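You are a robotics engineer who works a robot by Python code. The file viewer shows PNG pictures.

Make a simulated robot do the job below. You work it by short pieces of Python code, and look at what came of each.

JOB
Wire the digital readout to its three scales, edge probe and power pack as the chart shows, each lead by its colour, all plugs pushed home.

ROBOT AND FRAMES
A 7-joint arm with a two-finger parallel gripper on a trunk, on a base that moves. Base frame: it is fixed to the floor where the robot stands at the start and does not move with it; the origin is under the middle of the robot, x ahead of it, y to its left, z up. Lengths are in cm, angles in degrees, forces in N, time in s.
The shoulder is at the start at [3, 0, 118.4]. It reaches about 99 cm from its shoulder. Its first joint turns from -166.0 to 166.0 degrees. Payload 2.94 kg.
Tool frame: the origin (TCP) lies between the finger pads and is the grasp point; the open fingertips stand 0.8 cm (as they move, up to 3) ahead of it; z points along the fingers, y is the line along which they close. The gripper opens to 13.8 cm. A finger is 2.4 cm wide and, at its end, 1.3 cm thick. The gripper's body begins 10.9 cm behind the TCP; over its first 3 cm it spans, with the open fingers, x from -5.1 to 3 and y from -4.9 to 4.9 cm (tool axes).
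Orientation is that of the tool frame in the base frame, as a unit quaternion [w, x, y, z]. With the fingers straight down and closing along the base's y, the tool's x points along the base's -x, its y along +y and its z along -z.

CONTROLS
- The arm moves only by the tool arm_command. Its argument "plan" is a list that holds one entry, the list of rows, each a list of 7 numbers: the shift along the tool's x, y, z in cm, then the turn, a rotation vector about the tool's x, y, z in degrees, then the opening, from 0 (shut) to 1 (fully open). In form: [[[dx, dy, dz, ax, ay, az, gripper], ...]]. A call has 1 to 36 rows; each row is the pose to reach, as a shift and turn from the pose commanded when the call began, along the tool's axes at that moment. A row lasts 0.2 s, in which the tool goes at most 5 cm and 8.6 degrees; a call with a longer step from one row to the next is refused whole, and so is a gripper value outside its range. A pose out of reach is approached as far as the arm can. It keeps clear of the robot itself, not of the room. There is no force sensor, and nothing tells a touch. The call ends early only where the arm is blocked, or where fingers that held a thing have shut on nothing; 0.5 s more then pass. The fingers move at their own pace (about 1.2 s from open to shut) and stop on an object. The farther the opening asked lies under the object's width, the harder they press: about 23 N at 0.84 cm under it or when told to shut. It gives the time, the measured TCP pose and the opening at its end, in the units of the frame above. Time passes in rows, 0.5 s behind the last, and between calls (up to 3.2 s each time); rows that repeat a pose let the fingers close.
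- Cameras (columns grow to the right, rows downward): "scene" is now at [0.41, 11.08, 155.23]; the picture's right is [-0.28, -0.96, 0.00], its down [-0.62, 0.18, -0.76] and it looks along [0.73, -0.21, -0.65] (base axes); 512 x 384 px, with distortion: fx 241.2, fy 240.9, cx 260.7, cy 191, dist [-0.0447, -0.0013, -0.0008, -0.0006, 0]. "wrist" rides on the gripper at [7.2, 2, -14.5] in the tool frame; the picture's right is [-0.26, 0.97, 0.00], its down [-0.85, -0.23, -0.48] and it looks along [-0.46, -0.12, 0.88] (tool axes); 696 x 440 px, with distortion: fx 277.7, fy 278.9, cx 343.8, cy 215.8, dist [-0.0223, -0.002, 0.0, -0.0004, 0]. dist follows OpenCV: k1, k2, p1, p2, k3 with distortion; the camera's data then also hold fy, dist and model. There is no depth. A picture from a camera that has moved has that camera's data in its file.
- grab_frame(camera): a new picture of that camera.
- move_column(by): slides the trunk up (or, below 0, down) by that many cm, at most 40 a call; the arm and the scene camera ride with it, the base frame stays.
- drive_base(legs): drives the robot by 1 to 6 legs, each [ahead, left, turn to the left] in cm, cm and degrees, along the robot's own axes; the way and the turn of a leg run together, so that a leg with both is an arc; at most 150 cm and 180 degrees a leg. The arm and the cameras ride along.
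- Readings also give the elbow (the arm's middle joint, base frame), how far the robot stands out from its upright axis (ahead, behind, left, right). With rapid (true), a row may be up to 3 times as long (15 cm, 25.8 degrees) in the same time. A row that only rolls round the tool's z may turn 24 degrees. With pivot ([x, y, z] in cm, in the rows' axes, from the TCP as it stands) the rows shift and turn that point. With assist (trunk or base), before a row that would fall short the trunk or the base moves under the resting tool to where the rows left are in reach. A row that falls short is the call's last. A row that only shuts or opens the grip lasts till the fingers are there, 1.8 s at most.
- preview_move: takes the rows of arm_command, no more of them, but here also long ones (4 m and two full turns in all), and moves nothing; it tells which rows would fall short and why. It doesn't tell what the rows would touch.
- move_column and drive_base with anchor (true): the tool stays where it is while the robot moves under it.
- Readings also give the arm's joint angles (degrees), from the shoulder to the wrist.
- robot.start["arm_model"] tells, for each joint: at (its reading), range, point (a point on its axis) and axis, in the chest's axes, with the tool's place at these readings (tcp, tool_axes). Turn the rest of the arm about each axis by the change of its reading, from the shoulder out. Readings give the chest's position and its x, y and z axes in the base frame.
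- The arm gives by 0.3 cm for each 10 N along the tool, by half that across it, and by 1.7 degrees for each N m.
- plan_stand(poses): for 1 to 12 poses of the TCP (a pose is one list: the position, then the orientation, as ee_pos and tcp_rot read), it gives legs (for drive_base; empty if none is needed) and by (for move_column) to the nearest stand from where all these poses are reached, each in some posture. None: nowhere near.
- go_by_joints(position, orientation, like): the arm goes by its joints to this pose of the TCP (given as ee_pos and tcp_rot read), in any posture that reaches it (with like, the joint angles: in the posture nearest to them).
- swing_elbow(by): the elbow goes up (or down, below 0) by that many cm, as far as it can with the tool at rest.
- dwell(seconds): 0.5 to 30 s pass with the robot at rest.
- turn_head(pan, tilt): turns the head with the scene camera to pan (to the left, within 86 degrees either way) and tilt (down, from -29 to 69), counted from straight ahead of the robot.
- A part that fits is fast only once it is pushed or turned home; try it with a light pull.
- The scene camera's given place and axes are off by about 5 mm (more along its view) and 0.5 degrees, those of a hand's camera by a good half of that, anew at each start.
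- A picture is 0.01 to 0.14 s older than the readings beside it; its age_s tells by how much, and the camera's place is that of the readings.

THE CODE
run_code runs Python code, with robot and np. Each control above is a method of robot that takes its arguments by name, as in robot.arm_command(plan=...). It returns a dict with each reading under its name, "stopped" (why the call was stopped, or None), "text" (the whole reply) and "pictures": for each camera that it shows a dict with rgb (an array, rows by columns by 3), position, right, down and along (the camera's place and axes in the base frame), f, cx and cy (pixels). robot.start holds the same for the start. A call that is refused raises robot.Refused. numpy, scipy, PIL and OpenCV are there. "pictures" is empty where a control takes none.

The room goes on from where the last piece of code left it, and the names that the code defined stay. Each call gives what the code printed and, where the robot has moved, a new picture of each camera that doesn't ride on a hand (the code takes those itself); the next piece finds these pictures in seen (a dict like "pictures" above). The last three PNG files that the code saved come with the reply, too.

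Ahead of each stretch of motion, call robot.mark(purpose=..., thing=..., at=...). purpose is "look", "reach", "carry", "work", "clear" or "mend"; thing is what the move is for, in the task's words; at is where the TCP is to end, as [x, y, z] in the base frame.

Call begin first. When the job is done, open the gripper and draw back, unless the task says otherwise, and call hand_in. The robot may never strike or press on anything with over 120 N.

Request:
begin()

```text
The code runs in /workdir/runs/start0.
time_s: 0.0
ee_pos: [26.7, -23.12, 135.49]
tcp_rot: [0.0, 0.0, 1.0, 0.0]
gripper_width: 13.82
joint angles: [17.9, -7.7, -22.5, 89.0, -3.0, 98.1, -40.7]
elbow: [1.14, -0.6, 154.58]
trunk travel left (down, up): [-40.4, 5.0]
robot x, y, heading: [-0.17, -0.05, -0.1]
stands out: [31.9, 28.3, 28.3, 32.4]
chest position: [0.13, -0.02, 118.37]
chest axes: [[1.0, 0.0, 0.0], [0.0, 1.0, 0.0], [0.0, 0.0, 1.0]]
head pan, tilt: [-16.1, 40.2]
at 0 s; pictures: scene
```

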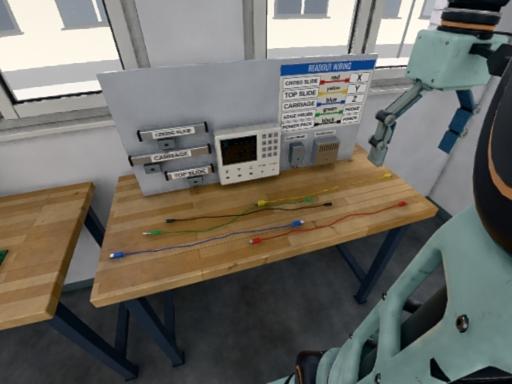

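```python
import numpy as np, cv2
from PIL import Image
s=robot.start
for k,v in s.items():
    if k not in('pictures',): print(k, v if k!='text' else '')
p=robot.grab_frame(camera='scene')
print(p.keys()); 
P=p['pictures']['scene']; print({k:v for k,v in P.items() if k!='rgb'})
Image.fromarray(P['rgb']).resize((1536,1152),Image.LANCZOS).save('s.png')
w=robot.grab_frame(camera='wrist')['pictures']['wrist']; print({k:v for k,v in w.items() if k!='rgb'})
Image.fromarray(w['rgb']).resize((1392,880),Image.LANCZOS).save('w.png')
```

```text
stopped None
text 
time_s 0.0
ee_pos [26.7, -23.12, 135.49]
tcp_rot [0.0, 0.0, 1.0, 0.0]
gripper_width 13.82
joint angles [17.9, -7.7, -22.5, 89.0, -3.0, 98.1, -40.7]
elbow [1.14, -0.6, 154.58]
trunk travel left (down, up) [-40.4, 5.0]
robot x, y, heading [-0.17, -0.05, -0.1]
stands out [31.9, 28.3, 28.3, 32.4]
chest position [0.13, -0.02, 118.37]
chest axes [[1.0, 0.0, 0.0], [0.0, 1.0, 0.0], [0.0, 0.0, 1.0]]
head pan, tilt [-16.1, 40.2]
arm_model {'at': [17.93, -7.7, -22.49, 88.97, -2.96, 98.13, -40.65], 'range': [[-164.0, 164.0], [-84.0, 118.0], [-147.0, 147.0], [2.0, 147.0], [-164.0, 164.0], [-115.0, 115.0], [-172.0, 172.0]], 'point': [[3.0, 0.0, -14.0], [3.0, 0.0, 0.0], [1.62, 0.44, 10.7], [0.99, -0.73, 36.1], [8.92, -7.77, 41.06], [26.8, -23.12, 44.43], [26.8, -23.12, 37.43]], 'axis': [[0.0, 0.0, -1.0], [0.3078, 0.9515, 0.0], [-0.1274, 0.0412, 0.991], [0.645, 0.7624, 0.0512], [0.7511, -0.6449, 0.1414], [0.6514, 0.7587, 0.0], [0.0, 0.0001, -1.0]], 'slides': [False, False, False, False, False, False, False], 'tcp': [26.8, -23.11, 17.23], 'tool_axes': [[-1.0, 0.0, 0.0], [0.0, 1.0, 0.0001], [0.0, 0.0001, -1.0]]}
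dict_keys(['stopped', 'text', 'taken', 'pictures'])
{'position': array([  0.41,  11.08, 155.23]), 'right': array([-0.2773, -0.9608,  0.    ]), 'down': array([-0.6206,  0.1791, -0.7634]), 'along': array([ 0.7335, -0.2117, -0.6459]), 'f': 241.2, 'cx': 260.7, 'cy': 191.0, 'fy': 240.9, 'dist': array([-0.0447, -0.0013, -0.0008, -0.0006,  0.    ]), 'model': 'radial', 'age_s': 0.02}
{'position': array([ 19.47, -21.25, 150.08]), 'right': array([2.611e-01, 9.654e-01, 7.000e-04]), 'down': array([ 0.8491, -0.2299,  0.4756]), 'along': array([ 0.4593, -0.1235, -0.8796]), 'f': 277.7, 'cx': 343.8, 'cy': 215.8, 'fy': 278.9, 'dist': array([-0.0223, -0.002 ,  0.    , -0.0004,  0.    ]), 'model': 'radial', 'age_s': 0.044}
at 0 s; pictures: s.png, w.png
```

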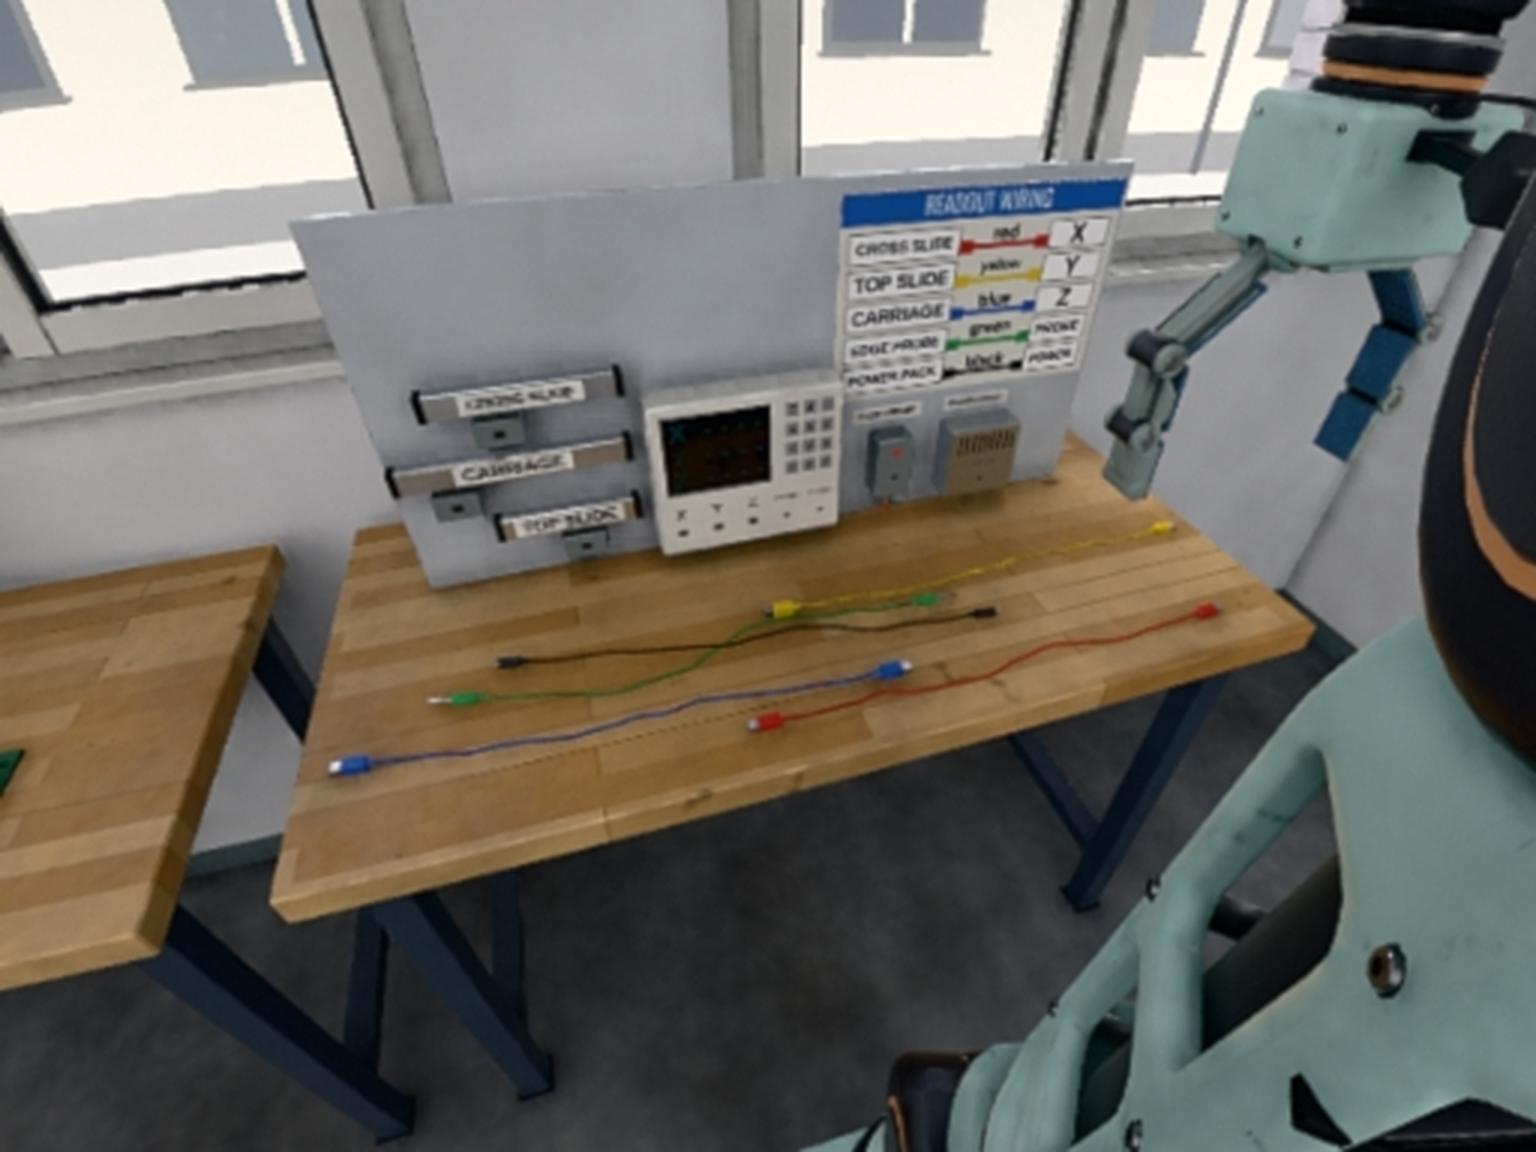

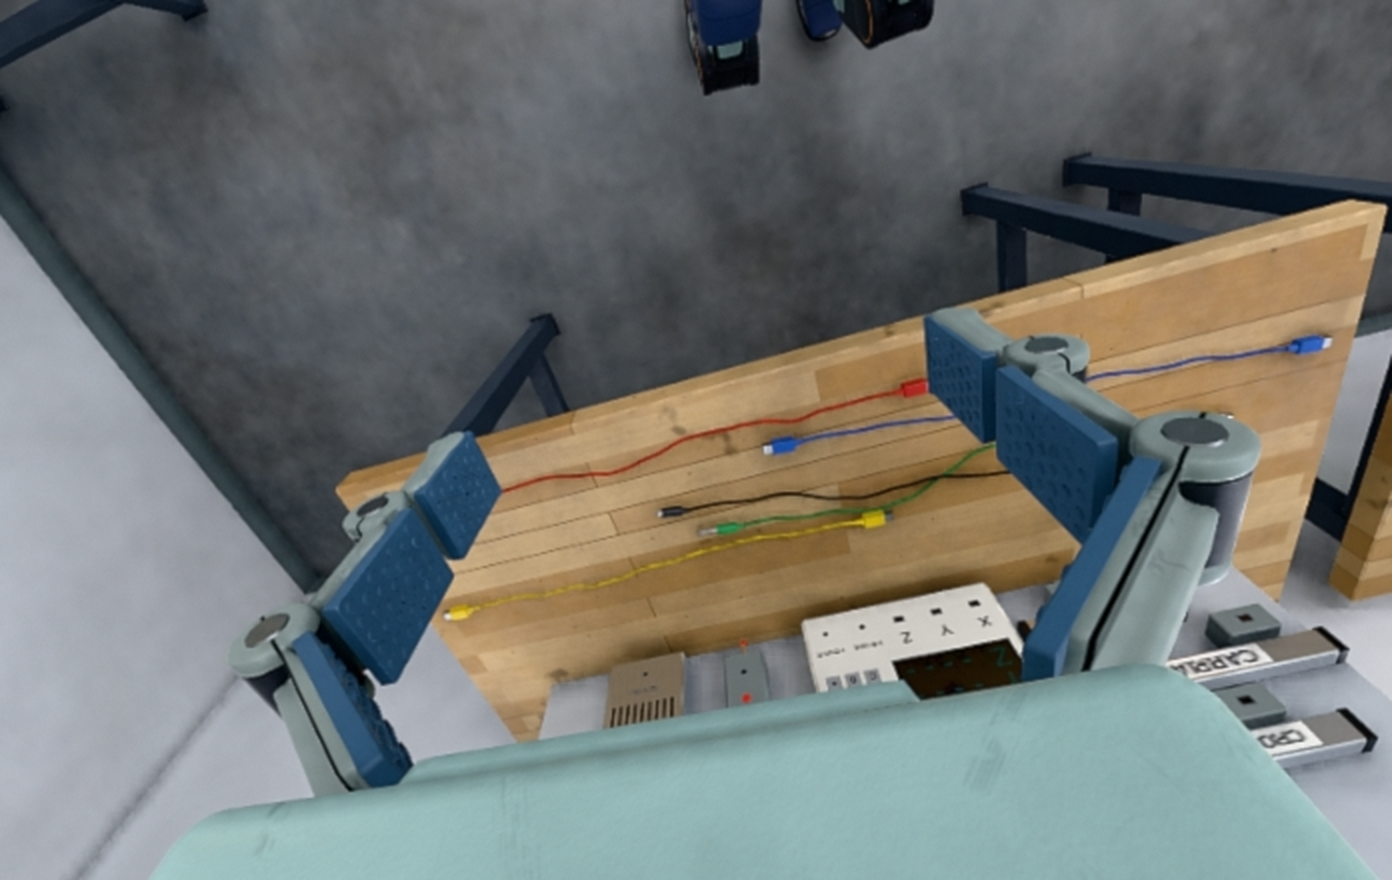

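```python
from scipy.spatial.transform import Rotation as Rot
from PIL import ImageDraw
def K(c): return np.array([[c['f'],0,c['cx']],[0,c.get('fy',c['f']),c['cy']],[0,0,1.]])
def Rc(c):
    M=np.stack([c['right'],c['down'],c['along']],1).astype(float)
    u,_,vt=np.linalg.svd(M); return u@vt
def ray(c,uv):
    n=cv2.undistortPointsIter(np.array([[uv]],float),K(c),np.array(c['dist'],float),None,None,(3,50,1e-9))[0,0]
    d=Rc(c)@np.array([n[0],n[1],1]); return np.array(c['position'],float), d/np.linalg.norm(d)
def proj(c,X):
    X=np.atleast_2d(np.array(X,float)); q=(X-c['position'])@Rc(c)
    return cv2.projectPoints(q,np.zeros(3),np.zeros(3),K(c),np.array(c['dist'],float))[0][:,0]
def tri(obs):
    A=np.zeros((3,3));b=np.zeros(3)
    for c,uv in obs:
        o,d=ray(c,uv);M=np.eye(3)-np.outer(d,d);A+=M;b+=M@o
    X=np.linalg.solve(A,b)
    return X,[np.round(proj(c,X)[0]-uv,2) for c,uv in obs]
def onz(c,uv,z):
    o,d=ray(c,uv);return o+d*(z-o[2])/d[2]
def onplane(c,uv,p0,n):
    o,d=ray(c,uv);return o+d*((np.array(p0)-o)@n)/(d@n)
def crop(c,u0,v0,u1,v1,k,name,pts=None,step=10,gain=1.0):
    u0,v0,u1,v1=[int(round(a)) for a in (u0,v0,u1,v1)]
    a=c['rgb']
    if gain!=1: a=(255*(a/255.)**(1/gain)).astype(np.uint8)
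    im=Image.fromarray(a).crop((u0,v0,u1,v1)).resize(((u1-u0)*k,(v1-v0)*k),Image.BICUBIC)
    d=ImageDraw.Draw(im)
    for u in range((u0//step+1)*step,u1,step):
        x=(u-u0+.5)*k; d.line([x,0,x,8],fill=(255,0,255)); d.text((x+2,8),str(u),fill=(255,0,255))
    for v in range((v0//step+1)*step,v1,step):
        y=(v-v0+.5)*k; d.line([0,y,8,y],fill=(255,0,255)); d.text((10,y-5),str(v),fill=(255,0,255))
    if pts is not None:
        for u,v in pts:
            x=(u-u0+.5)*k;y=(v-v0+.5)*k; d.line([x-4,y,x+4,y],fill=(0,255,255)); d.line([x,y-4,x,y+4],fill=(0,255,255))
    if name: im.save(name)
    return im
def grab(cam,n=1):
    ps=[robot.grab_frame(camera=cam)['pictures'][cam] for i in range(n)]
    c=dict(ps[-1]); c['rgb']=np.mean([q['rgb'] for q in ps],0).round().astype(np.uint8); return c
S0=grab('scene',4); W0=grab('wrist',4)
print(np.abs(S0['rgb'].astype(int)-P['rgb']).mean())
crop(S0,110,50,390,210,5,'a.png',step=20)
crop(W0,290,270,696,400,4,'b.png',step=20)
crop(W0,200,160,480,330,5,'c.png',step=20)
```

```text
0.6620144314236112
at 0 s; pictures: a.png, b.png, c.png
```

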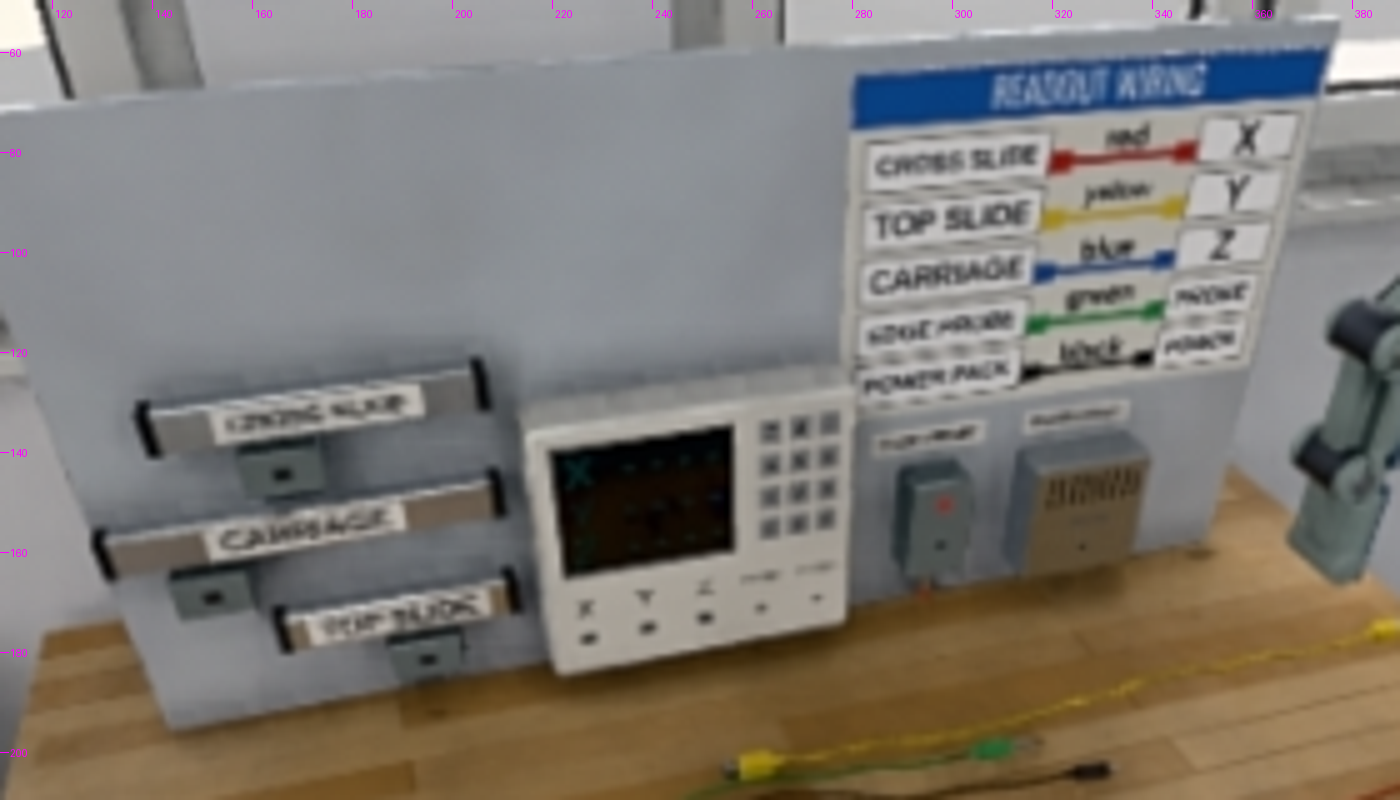

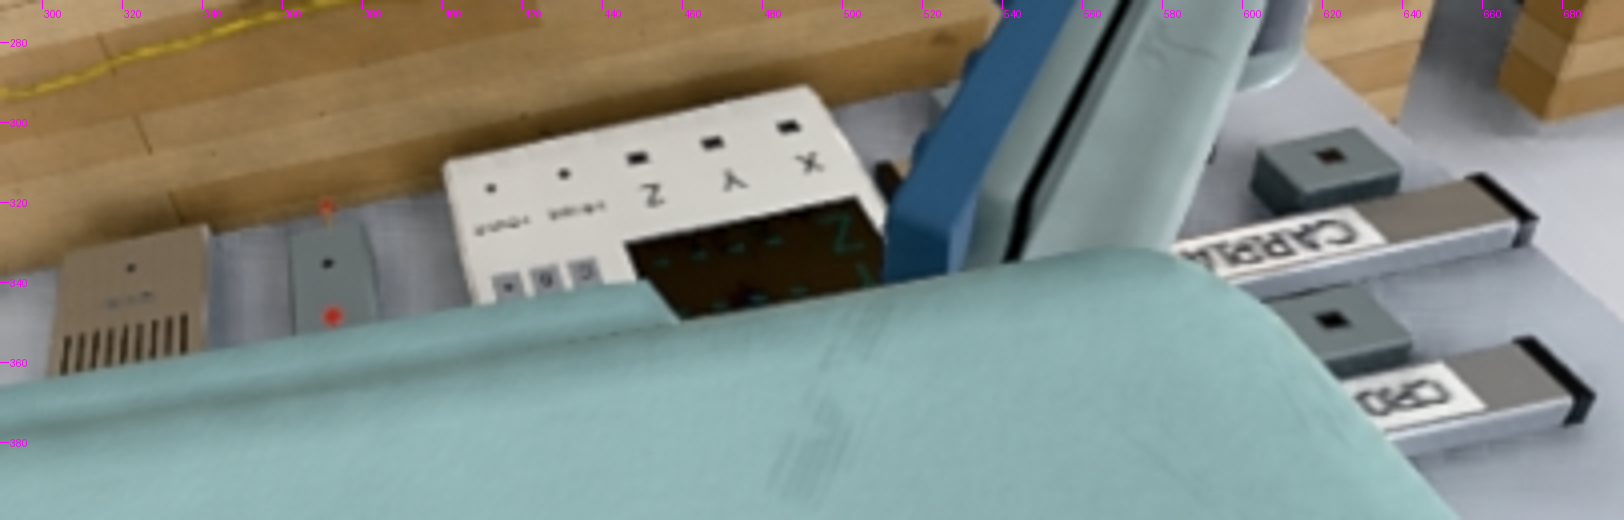

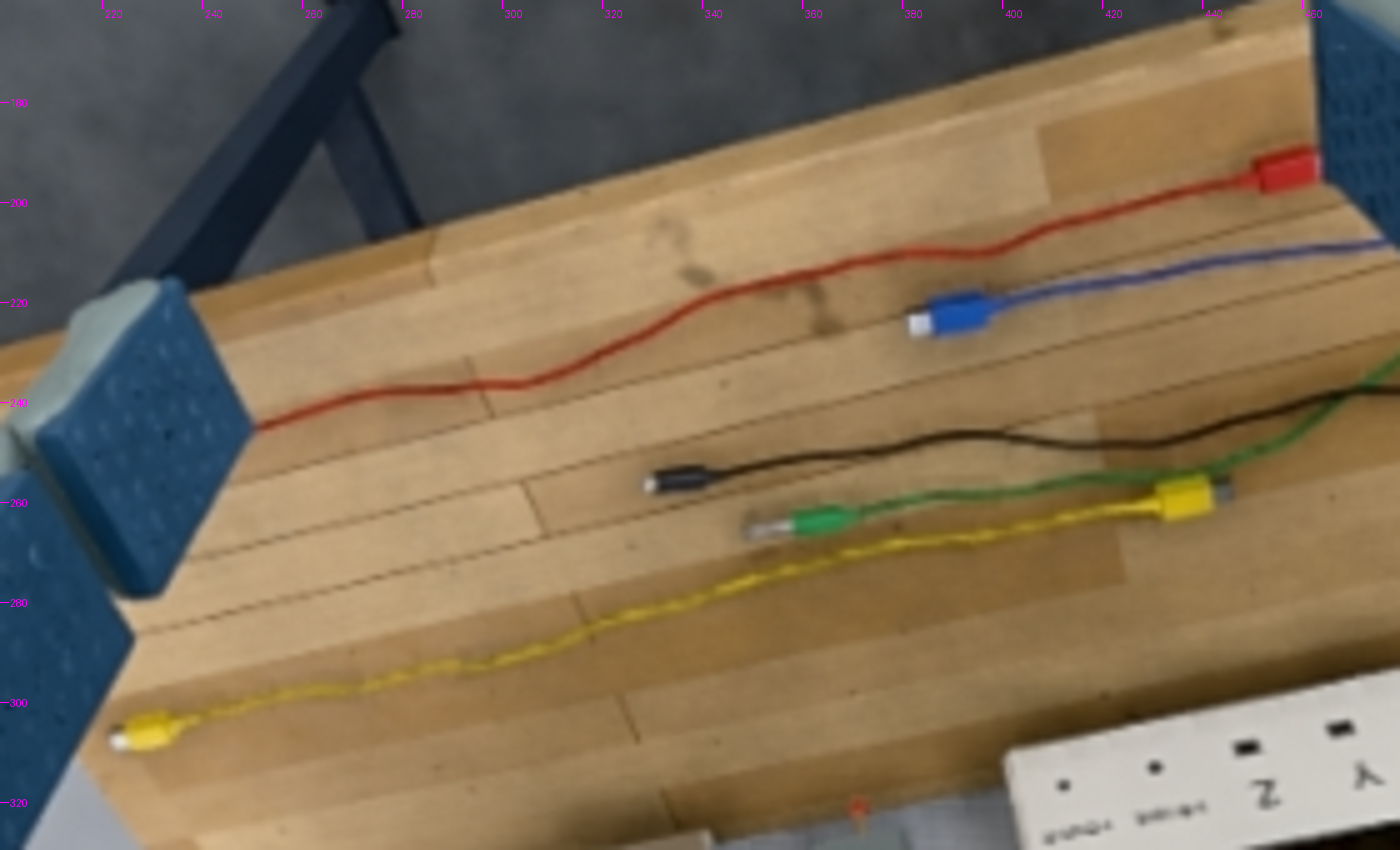

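```python
def fa(x,y): return (110+x/5-.5,50+y/5-.5)
def fb(x,y): return (290+x/4-.5,270+y/4-.5)
def fc(x,y): return (200+x/5-.5,160+y/5-.5)
def fs(x,y): return (x/3-.5,y/3-.5)
def fw(x,y): return (x/2-.5,y/2-.5)
pairs={'X':(fa(588,638),fb(789,127)),'Y':(fa(648,628),fb(712,143)),'Z':(fa(706,618),fb(637,158)),'PROBE':(fa(762,608),fb(564,174)),'POWER':(fa(817,598),fb(491,188)),
'edge':(fa(940,545),fb(328,263)),'pack':(fa(1082,546),fb(131,268)),'carr':(fa(212,597),fb(1329,156)),'cross':(fa(282,473),fb(1331,320)),'led':(fa(944,504),fb(333,316)),
'yelL':(fs(784,609),fc(1184,497)),'yelR':(fs(1161,527),fc(148,732)),'grnR':(fs(926,600),fc(820,521)),'blkR':(fs(984,612),fc(682,478)),'bluR':(fs(891,669),fc(959,315)),'redL':(fs(768,722),fc(1284,170)),'bluL':(fs(356,765),fw(1307,346))}
G={}
for k,(a,b) in pairs.items():
    X,r=tri([(S0,a),(W0,b)]);G[k]=X;print(k,X.round(2),r)
crop(S0,100,190,320,280,7,'a.png',step=20)
crop(S0,240,160,440,260,7,'b.png',step=20)
```

```text
X [84.61  2.09 93.45] [array([-0.63, -1.68]), array([-1.49, -2.66])]
Y [84.76 -3.19 93.36] [array([-0.65, -1.72]), array([-1.46, -2.76])]
Z [84.86 -8.42 93.31] [array([-0.65, -1.7 ]), array([-1.39, -2.75])]
PROBE [ 85.09 -13.61  93.24] [array([-0.67, -1.75]), array([-1.36, -2.85])]
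POWER [ 85.3  -18.85  93.12] [array([-0.64, -1.64]), array([-1.24, -2.69])]
edge [ 87.45 -31.52  95.19] [array([-0.59, -1.55]), array([-1.04, -2.66])]
pack [ 87.77 -46.88  92.2 ] [array([-0.66, -1.48]), array([-0.97, -2.54])]
carr [ 85.63  30.5  102.68] [array([-0.68, -1.96]), array([-2.34, -3.14])]
cross [ 85.71  22.91 112.22] [array([-0.6 , -2.06]), array([-2.53, -3.69])]
led [ 87.52 -31.53  99.49] [array([-0.53, -1.54]), array([-0.99, -2.74])]
yelL [70.82 -8.94 87.96] [array([-0.83, -1.62]), array([-1.44, -2.42])]
yelR [ 74.57 -74.58  85.58] [array([-0.8, -0.8]), array([-1.  , -1.36])]
grnR [ 67.82 -28.89  87.13] [array([-0.92, -1.44]), array([-1.31, -2.22])]
blkR [ 63.21 -35.63  86.99] [array([-0.83, -1.09]), array([-1.12, -1.7 ])]
bluR [ 56.56 -18.87  87.57] [array([-0.95, -1.35]), array([-1.35, -1.99])]
redL [52.9  -1.85 87.34] [array([-0.83, -1.31]), array([-1.3 , -1.82])]
bluL [58.64 43.94 88.77] [array([-0.97, -2.09]), array([-2.39, -2.61])]
at 0 s; pictures: a.png, b.png
```

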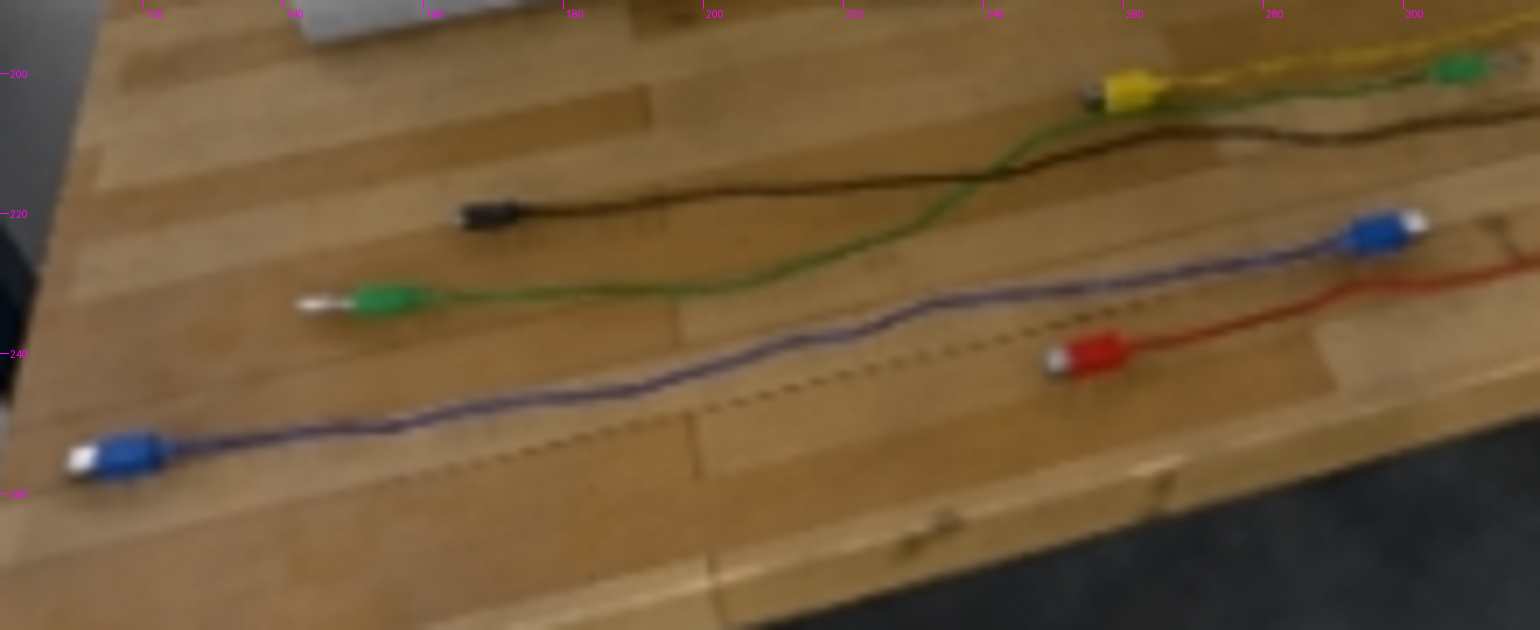

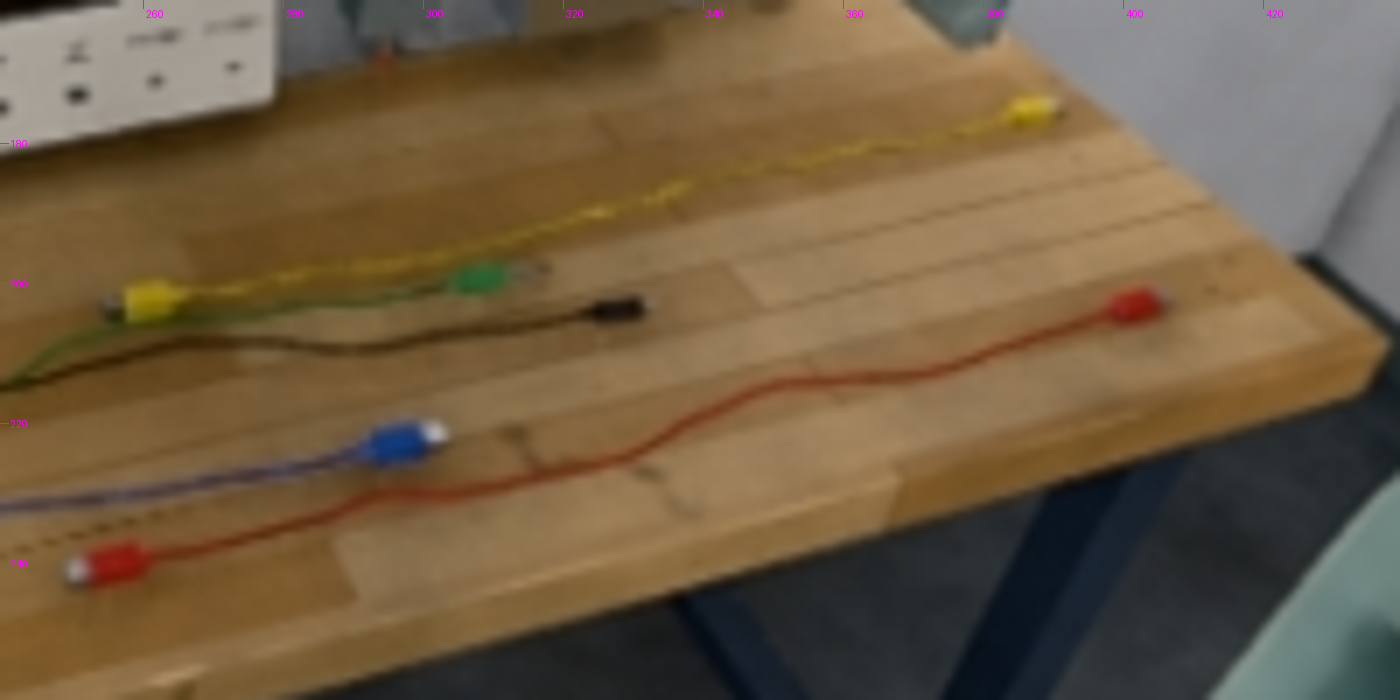

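```python
for n,p in {'FL':(272,903),'FR':(1316,624),'BL':(358,530),'BR':(1070,430),'boardL':(432,588),'boardR':(1055,474),'grnL':(464,699),'blkL':(510,662),'redR':(1206,611),'yelR':(1161,527),'bluL':(356,765),'yelL':(784,609)}.items():
    print(n,onz(S0,fs(*p),86.5).round(1))
for n,p in {'FL':(1385,207),'FR':(336,490),'boardL':(1200,540),'boardR':(553,686),'yelR':(459,612),'bluL':(1307,346),'yelL':(874,519)}.items():
    print(n,onz(W0,fw(*p),86.5).round(1))
for p in [(730,90),(900,35),(545,320),(975,195),(1078,165)]: print('floor',onz(W0,fw(*p),0).round(1))
G['top']=onplane(S0,fa(428,659),[85.8,14,92],np.array([1,0,0.])); print(G['top'])
def Rtool(psi,t=30,roll=0):
    p=np.radians(psi);t=np.radians(t)
    h=np.array([np.cos(p),np.sin(p),0]);up=np.array([0,0,1.])
    z=np.sin(t)*h-np.cos(t)*up;y=np.cross(up,h);x=np.cross(y,z)
    return Rot.from_rotvec(h*np.radians(roll)).as_matrix()@np.stack([x,y,z],1)
def q_of(R):
    q=Rot.from_matrix(R).as_quat();return [float(q[3]),float(q[0]),float(q[1]),float(q[2])]
def R_of(q): return Rot.from_quat([q[1],q[2],q[3],q[0]]).as_matrix()
def pose(g,psi,t=30):
    R=Rtool(psi,t);return [float(a) for a in np.array(g)-2.3*R[:,2]]+q_of(R)
ps=[pose(G[k]-[1.5,0,0],0) for k in ['carr','cross','top','X','POWER','edge','pack']]+[pose(G['bluL'],90),pose(G['redL'],90),pose([74,-50,87],-90),pose(G['bluR'],-90),pose([55,-55,87],-90)]
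print(robot.plan_stand(poses=ps))
```

```text
FL [44.4 50.4 86.5]
FR [ 47.5 -79.8  86.5]
BL [108.1  51.4  86.5]
BR [104.9 -77.2  86.5]
boardL [89.7 38.5 86.5]
boardR [ 91.6 -65.4  86.5]
grnL [66.5 33.  86.5]
blkL [71.4 27.4 86.5]
redR [ 54.2 -66.5  86.5]
yelR [ 72.9 -73.4  86.5]
bluL [59.6 44.6 86.5]
yelL [71.3 -9.4 86.5]
FL [45.5 52.3 86.5]
FR [ 48.6 -79.9  86.5]
boardL [90.1 38.8 86.5]
boardR [ 94.6 -65.9  86.5]
yelR [ 74.2 -73.7  86.5]
bluL [61.  47.1 86.5]
yelL [73.  -8.3 86.5]
floor [13.4 -9.5  0. ]
floor [12.7 29.9  0. ]
floor [ 53.3 -71.5   0. ]
floor [51.3 45.1  0. ]
floor [50.6 70.4  0. ]
[85.8        15.49615746 92.25988275]
{'stopped': None, 'text': 'legs: [[22.5, -7.5, 0.0]]\nby: 0.0', 'legs': [[22.5, -7.5, 0.0]], 'by': 0.0, 'pictures': {}}
at 0 s; pictures: scene
```

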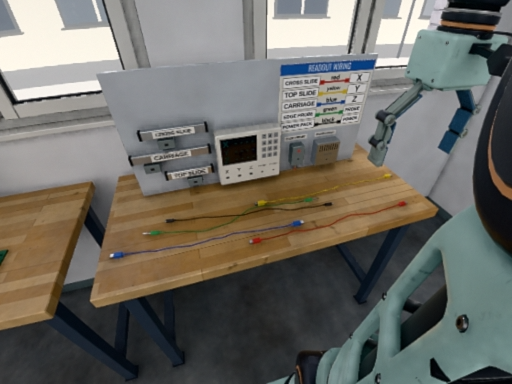

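```python
from scipy.optimize import least_squares
AM=robot.start['arm_model']
at=np.array(AM['at']);rng=np.array(AM['range']);pts=np.array(AM['point']);axs=np.array(AM['axis']);axs/=np.linalg.norm(axs,axis=1)[:,None]
def fk(q,full=False):
    R=np.eye(3);t=np.zeros(3);J=[]
    for i in range(7):
        J.append(R@pts[i]+t)
        Ri=Rot.from_rotvec(axs[i]*np.radians(q[i]-at[i])).as_matrix();ti=pts[i]-Ri@pts[i]
        t=R@ti+t;R=R@Ri
    p=R@np.array(AM['tcp'])+t;Rt=R@np.array(AM['tool_axes']).T
    return (p,Rt,J) if full else (p,Rt)
def ik(p,R,chest,q0):
    def f(q):
        a,b=fk(q);return np.r_[a+chest-p,Rot.from_matrix(b@R.T).as_rotvec()*30,0.002*(q-q0)]
    r=least_squares(f,np.clip(q0,rng[:,0]+1,rng[:,1]-1),bounds=(rng[:,0],rng[:,1]));return r.x,np.linalg.norm(r.fun[:6])
names=['carr','cross','top','X','POWER','edge','pack','bluL','redL','yelR','bluR','redR','yelL']
ps.append(pose([72,-8.8,87],90))
for ch in ([15,-10,118.4],[15,-3,118.4]):
  print(ch)
  for n,p in zip(names,ps):
    q,e=ik(np.array(p[:3]),R_of(p[3:]),np.array(ch),np.array([10,50,-10,60,0,60,-20.]));print(n,q.round(0),round(e,2))
```

```text
[15, -10, 118.4]
carr [-47.  56. -20.  55.  -3.  47.  41.] 0.0
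cross [-41.  42. -16.  63.  -6.  50.  35.] 0.0
top [-42.  52. -24.  84.  11.  21.  22.] 0.0
X [-25.  42. -16.  98.  12.  12.   5.] 0.0
POWER [ 14.  42.   6.  98.   8.  11. -19.] 0.0
edge [ 29.  47.  10.  84.  11.  22. -33.] 0.0
pack [ 40.  62.  11.  60.  14.  35. -46.] 0.0
bluL [-23.  57.  33.  86.  -9.  22. -45.] 0.0
redL [ 57.  51.  52. 130. -24.  23. -81.] 0.0
yelR [  0.  69. -44.  71.  20.  38.  59.] 0.0
bluR [-57.  59. -58. 124.  38.  30.  68.] 0.0
redR [  7.  55. -42. 106.  35.  13.  27.] 0.0
yelL [  39.   60.   38.   88.   -5.   47. -102.] 0.0
[15, -3, 118.4]
carr [-45.  48. -21.  70.  -1.  38.  35.] 0.0
cross [-36.  36. -15.  74.  -6.  44.  29.] 0.0
top [-34.  48. -20.  91.  12.  16.  12.] 0.0
X [-12.  40.  -9. 101.  12.  10.  -4.] 0.0
POWER [ 25.  44.  11.  94.   8.  14. -27.] 0.0
edge [ 35.  51.  11.  75.  13.  28. -40.] 0.0
pack [ 42.  71.   8.  39.  16.  48. -49.] 0.0
bluL [-12.  54.  37.  97. -12.  19. -48.] 0.0
redL [ 65.  52.  51. 127. -21.  30. -94.] 0.0
yelR [ 11.  72. -41.  60.  16.  41.  57.] 0.0
bluR [-46.  57. -57. 125.  40.  23.  57.] 0.0
redR [ 17.  58. -40.  95.  32.  17.  26.] 0.0
yelL [  42.   61.   35.   82.   -2.   54. -109.] 0.0
at 0 s; pictures: none, as the robot has not moved
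```

```python
robot.mark(purpose='reach',thing='yellow lead, left plug',at=[72,-9.9,89])
r=robot.drive_base(legs=[[15,-9,0]]);print(r['text'])
VIEWS=[]
def addview(c,r,name):
    c['name']=name;c['ee']=np.array(r['ee_pos']);c['R']=R_of(r['tcp_rot']);c['q']=np.array(r['joint angles']);c['chest']=np.array(r['chest position']);c['w']=r['gripper_width'];VIEWS.append(c);return c
addview(W0,robot.start,'start')
W1=addview(grab('wrist',3),r,'stand');S1=grab('scene',3)
for c in VIEWS: print((c['R'].T@(c['position']-c['ee'])).round(3),(c['R'].T@Rc(c)).round(4).T.tolist())
Image.fromarray(W1['rgb']).resize((1392,880),Image.LANCZOS).save('w.png')
```

```text
time_s: 1.7
ee_pos: [41.6, -32.08, 135.43]
tcp_rot: [0.0, 0.0, 1.0, 0.0]
gripper_width: 13.82
joint angles: [17.9, -7.7, -22.5, 89.0, -3.0, 98.1, -40.7]
elbow: [15.81, -9.31, 154.39]
trunk travel left (down, up): [-40.4, 5.0]
robot x, y, heading: [14.77, -8.94, 0.1]
stands out: [31.9, 28.3, 28.3, 32.4]
chest position: [14.78, -8.93, 118.28]
chest axes: [[1.0, 0.0, -0.0002], [0.0, 1.0, 0.0002], [0.0002, -0.0002, 1.0]]
head pan, tilt: [-16.1, 40.2]
[  7.23   1.87 -14.59] [[-0.261, 0.9653, -0.0007], [-0.8491, -0.2299, -0.4756], [-0.4593, -0.1235, 0.8797]]
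[  7.17   1.83 -14.7 ] [[-0.2608, 0.9654, -0.0018], [-0.8504, -0.2306, -0.473], [-0.457, -0.1218, 0.8811]]
at 2 s; pictures: scene, w.png
```

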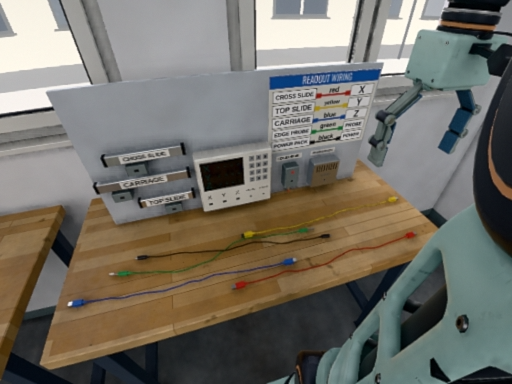

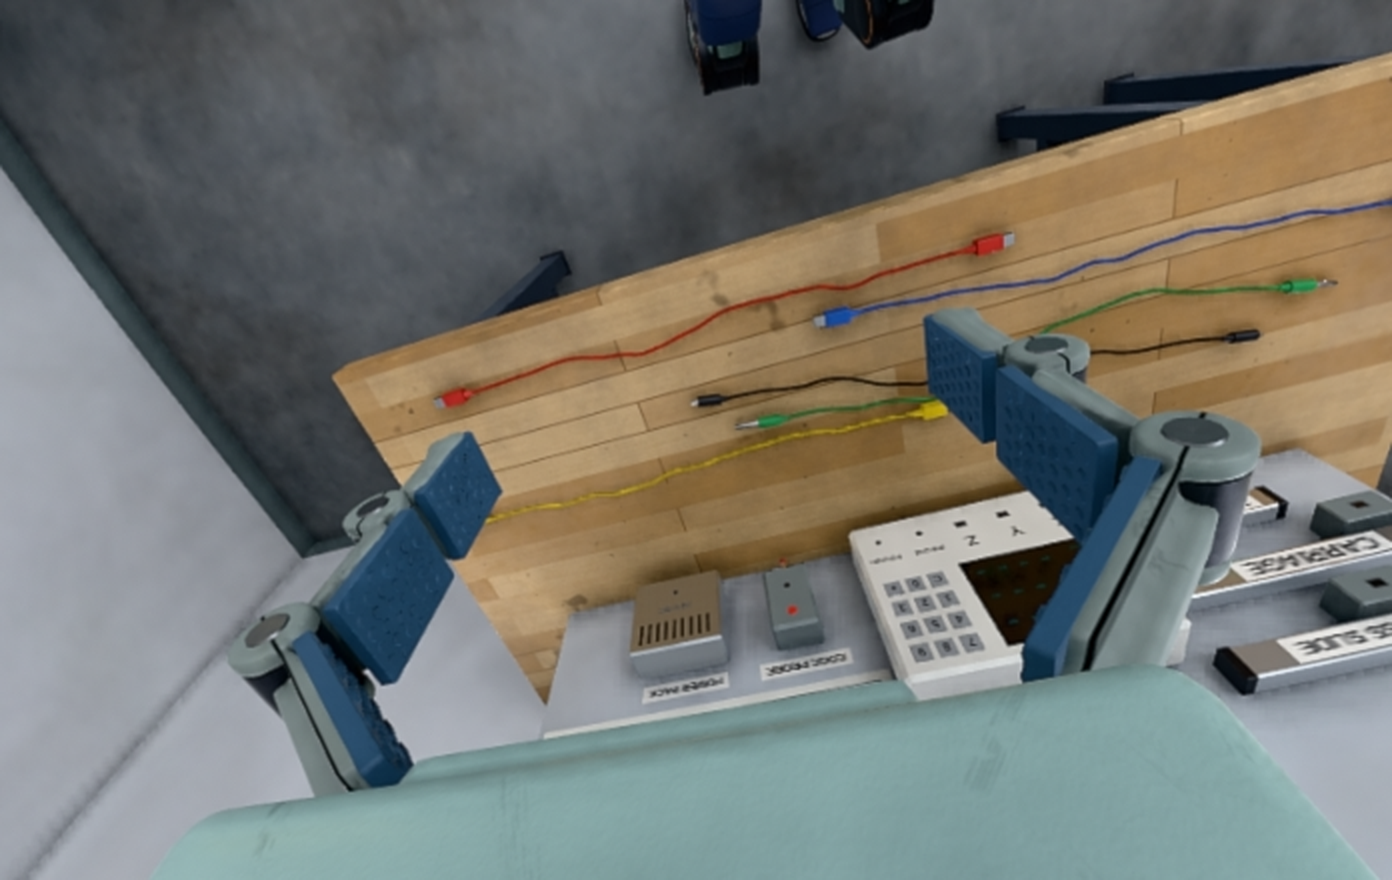

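```python
from scipy.interpolate import PchipInterpolator
CMD=np.array([41.6,-32.1,135.45,0,0,0,13.8])  # x y z psi tilt roll opening(cm)
def Rof(s): return Rtool(s[3],s[4],s[5])
def rows_of(states):
    R0=Rof(CMD);out=[]
    for s in states:
        out.append([float(a) for a in np.r_[R0.T@(s[:3]-CMD[:3]),np.degrees(Rot.from_matrix(R0.T@Rof(s)).as_rotvec()),np.clip(s[6]/13.8,0,1)]])
    return out
def path(wps,v=3.5,w=7.0,nmin=2):
    W=np.array([CMD]+[np.array(a,float) for a in wps])
    def cost(a,b): return max(np.linalg.norm(a[:3]-b[:3])/v,np.degrees(Rot.from_matrix(Rof(a).T@Rof(b)).magnitude())/w,1e-6)
    T=np.r_[0,np.cumsum([cost(W[i],W[i+1]) for i in range(len(W)-1)])]
    f=PchipInterpolator(T,W,axis=0);tt=np.linspace(0,T[-1],200);D=f(tt)
    L=np.r_[0,np.cumsum([cost(D[i],D[i+1]) for i in range(199)])]
    n=max(nmin,int(np.ceil(L[-1]+1.4)))
    wt=np.ones(n)
    if n>=4: wt[0]=.5;wt[-1]=.35;wt[-2]=.75
    elif n==3: wt[:]=[.8,1,.6]
    u=np.cumsum(wt)/wt.sum()*L[-1]
    S=f(np.interp(u,L,tt));S[-1]=W[-1];return list(S)
LOG=[]
def run(states,quiet=False):
    global CMD,r
    r=robot.arm_command(plan=[rows_of(states)])
    CMD=np.array(states[-1]);LOG.append((CMD.copy(),r))
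    if r['stopped'] or not quiet: print(r['text'])
    print('cmd',CMD.round(2),'ee-cmd',(np.array(r['ee_pos'])-CMD[:3]).round(2),'w',r['gripper_width'],'q',r['joint angles'],'stopped',r['stopped'])
    return r
def go(wps,quiet=True,**k): return run(path(wps,**k),quiet)
def look(name,n=3,save='w.png'):
    c=addview(grab('wrist',n),r,name);c['cmd']=CMD.copy()
    if save: Image.fromarray(c['rgb']).resize((1392,880),Image.LANCZOS).save(save)
    return c
st=path([[60,-20,112,20,30,0,7]])
print(len(st),robot.preview_move(plan=[rows_of(st)])['text'])
run(st);W2=look('in1')
print((Rof(CMD).T@(W2['position']-CMD[:3])).round(3),(Rof(CMD).T@Rc(W2)).round(4).T.tolist())
```

```text
11 would fall short: row 1, 2, 3, 4, 5, 6, 7, 8, 9, 10, 11 (row 1: the arm would meet the robot's body; short by 1.7 cm and 2.0 degrees; another posture of the arm reaches the last pose; with assist the robot looks for a place from which the rows are in reach)
time_s: 2.3
ee_pos: [41.62, -32.1, 135.44]
tcp_rot: [0.0, 0.0, 1.0, 0.0]
gripper_width: 13.42
joint angles: [17.9, -7.7, -22.5, 89.0, -3.0, 98.1, -40.7]
elbow: [15.97, -9.86, 154.43]
out of reach, approached as far as the arm can: row 1 (row 1: the arm would meet the robot's body; short by 1.7 cm and 2.0 degrees)
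joints allow a turn about the tool's z of: [200.0, -20.0]
trunk travel left (down, up): [-40.4, 5.0]
robot x, y, heading: [14.9, -9.35, 0.0]
stands out: [31.9, 28.3, 28.3, 32.2]
chest position: [14.81, -8.95, 118.28]
chest axes: [[1.0, 0.0, 0.0], [0.0, 1.0, 0.0], [0.0, 0.0, 1.0]]
head pan, tilt: [-16.1, 40.2]
cmd [ 60. -20. 112.  20.  30.   0.   7.] ee-cmd [-18.38 -12.1   23.44] w 13.42 q [17.9, -7.7, -22.5, 89.0, -3.0, 98.1, -40.7] stopped None
[  4.762  -0.903 -46.789] [[-0.4991, 0.818, 0.2861], [-0.8602, -0.5074, -0.0497], [0.1045, -0.2709, 0.9569]]
at 2 s; pictures: scene, w.png
```

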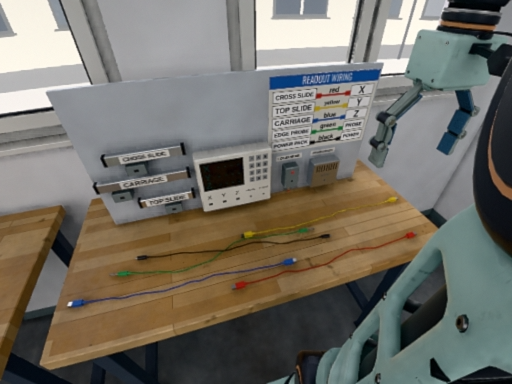

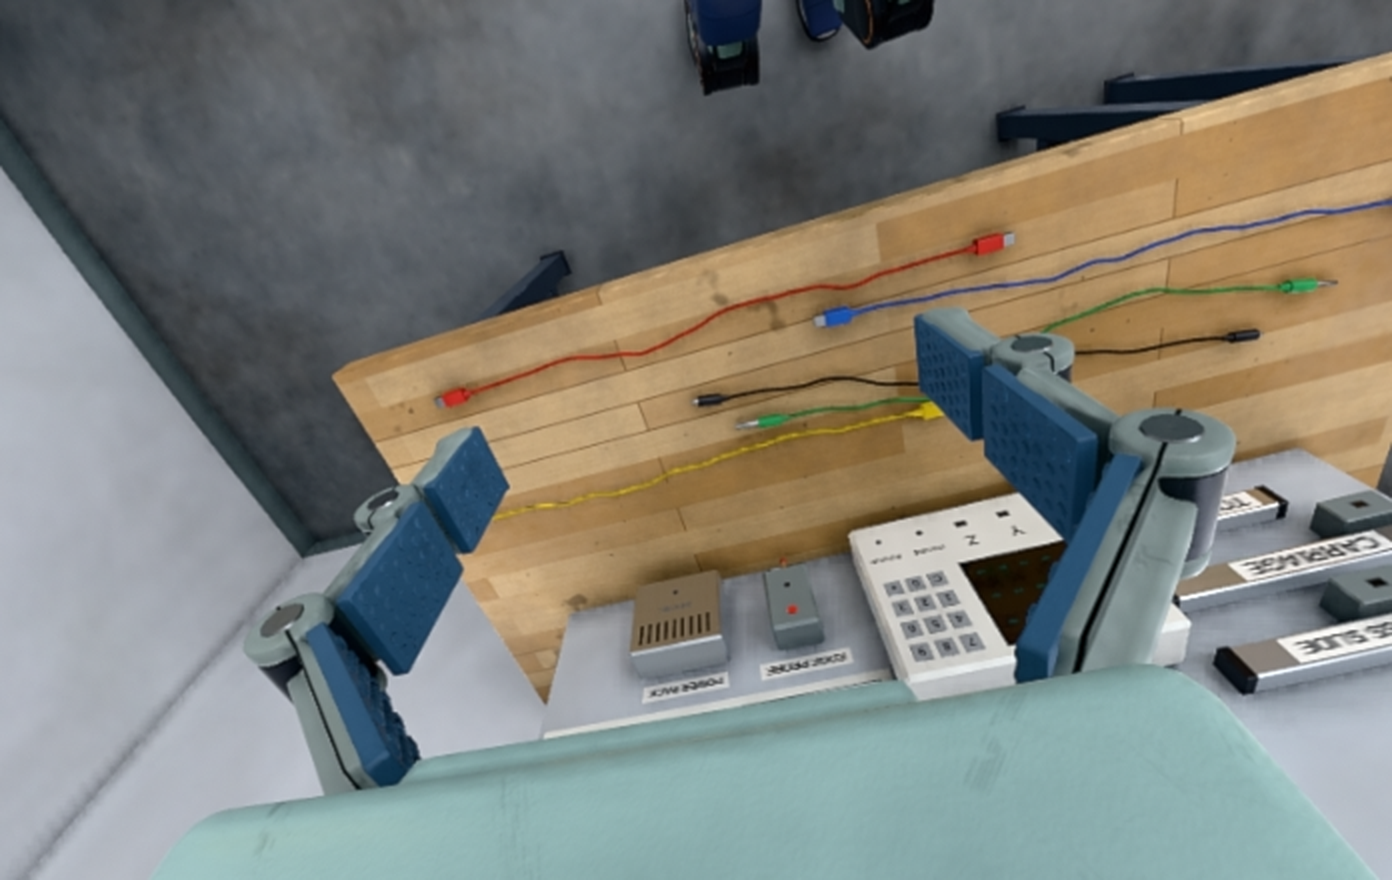

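```python
VIEWS.pop();LOG.pop()
CMD=np.array([41.61,-32.09,135.44,0,0,0,13.42])
print((Rof(CMD).T@(W2['position']-CMD[:3])).round(3),(Rof(CMD).T@Rc(W2)).round(4).T.tolist())
for wps in ([[52,-31,129,0,8,0,11],[60,-20,112,20,30,0,7]],[[54,-32,125,0,12,0,11],[62,-20,110,20,30,0,7]],[[50,-34,130,0,2,0,11],[62,-20,110,20,30,0,7]]):
    st=path(wps);pv=robot.preview_move(plan=[rows_of(st)]);print(len(st),{k:v for k,v in pv.items()})
```

```text
[  7.16   1.83 -14.7 ] [[-0.2608, 0.9654, -0.0018], [-0.8503, -0.2305, -0.4732], [-0.4572, -0.1219, 0.881]]
12 {'stopped': None, 'text': 'every row is in reach', 'every row is in reach': '', 'pictures': {}}
13 {'stopped': None, 'text': 'every row is in reach', 'every row is in reach': '', 'pictures': {}}
13 {'stopped': None, 'text': 'every row is in reach', 'every row is in reach': '', 'pictures': {}}
at 2 s; pictures: scene
```

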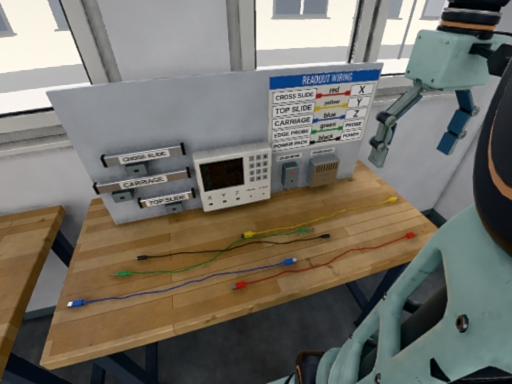

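```python
def run(states,quiet=True):
    global CMD,r
    rows=rows_of(states)
    pv=robot.preview_move(plan=[rows])['text']
    if 'every row is in reach' not in pv: raise RuntimeError(pv)
    r=robot.arm_command(plan=[rows])
    CMD=np.array(states[-1]);LOG.append((CMD.copy(),r))
    bad=r['stopped'] or 'out of reach' in r['text'] or 'block' in r['text']
    if bad or not quiet: print(r['text'])
    print('cmd',CMD.round(2),'ee-cmd',(np.array(r['ee_pos'])-CMD[:3]).round(2),'w',r['gripper_width'],'q',r['joint angles'],'chest',r['chest position'])
    if bad: raise RuntimeError('stopped')
    return r
go([[54,-31,126,0,12,0,11],[64,-20,108,15,30,0,7]],quiet=False)
W2=look('in1')
def rel(c): print((Rof(CMD).T@(c['position']-CMD[:3])).round(3),(Rof(CMD).T@Rc(c)).round(4).T.tolist())
rel(W2)
```

```text
time_s: 5.5
ee_pos: [64.04, -19.98, 108.15]
tcp_rot: [0.256, -0.126, 0.958, 0.035]
gripper_width: 7.16
joint angles: [13.5, 8.3, -10.9, 125.9, 44.4, 29.2, -75.2]
elbow: [26.04, -11.23, 153.32]
joints allow a turn about the tool's z of: [250.0, -100.0]
trunk travel left (down, up): [-40.4, 5.0]
robot x, y, heading: [14.9, -9.35, 0.0]
stands out: [52.7, 28.3, 28.3, 28.3]
chest position: [14.81, -8.95, 118.28]
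chest axes: [[1.0, 0.0, 0.0001], [0.0, 1.0, 0.0], [-0.0001, 0.0, 1.0]]
head pan, tilt: [-16.1, 40.2]
cmd [ 64. -20. 108.  15.  30.   0.   7.] ee-cmd [0.04 0.02 0.15] w 7.16 q [13.5, 8.3, -10.9, 125.9, 44.4, 29.2, -75.2] chest [14.81, -8.95, 118.28]
[  7.174   1.773 -14.638] [[-0.2623, 0.965, -0.0005], [-0.8481, -0.2308, -0.4769], [-0.4603, -0.1247, 0.879]]
at 5 s; pictures: scene, w.png
```

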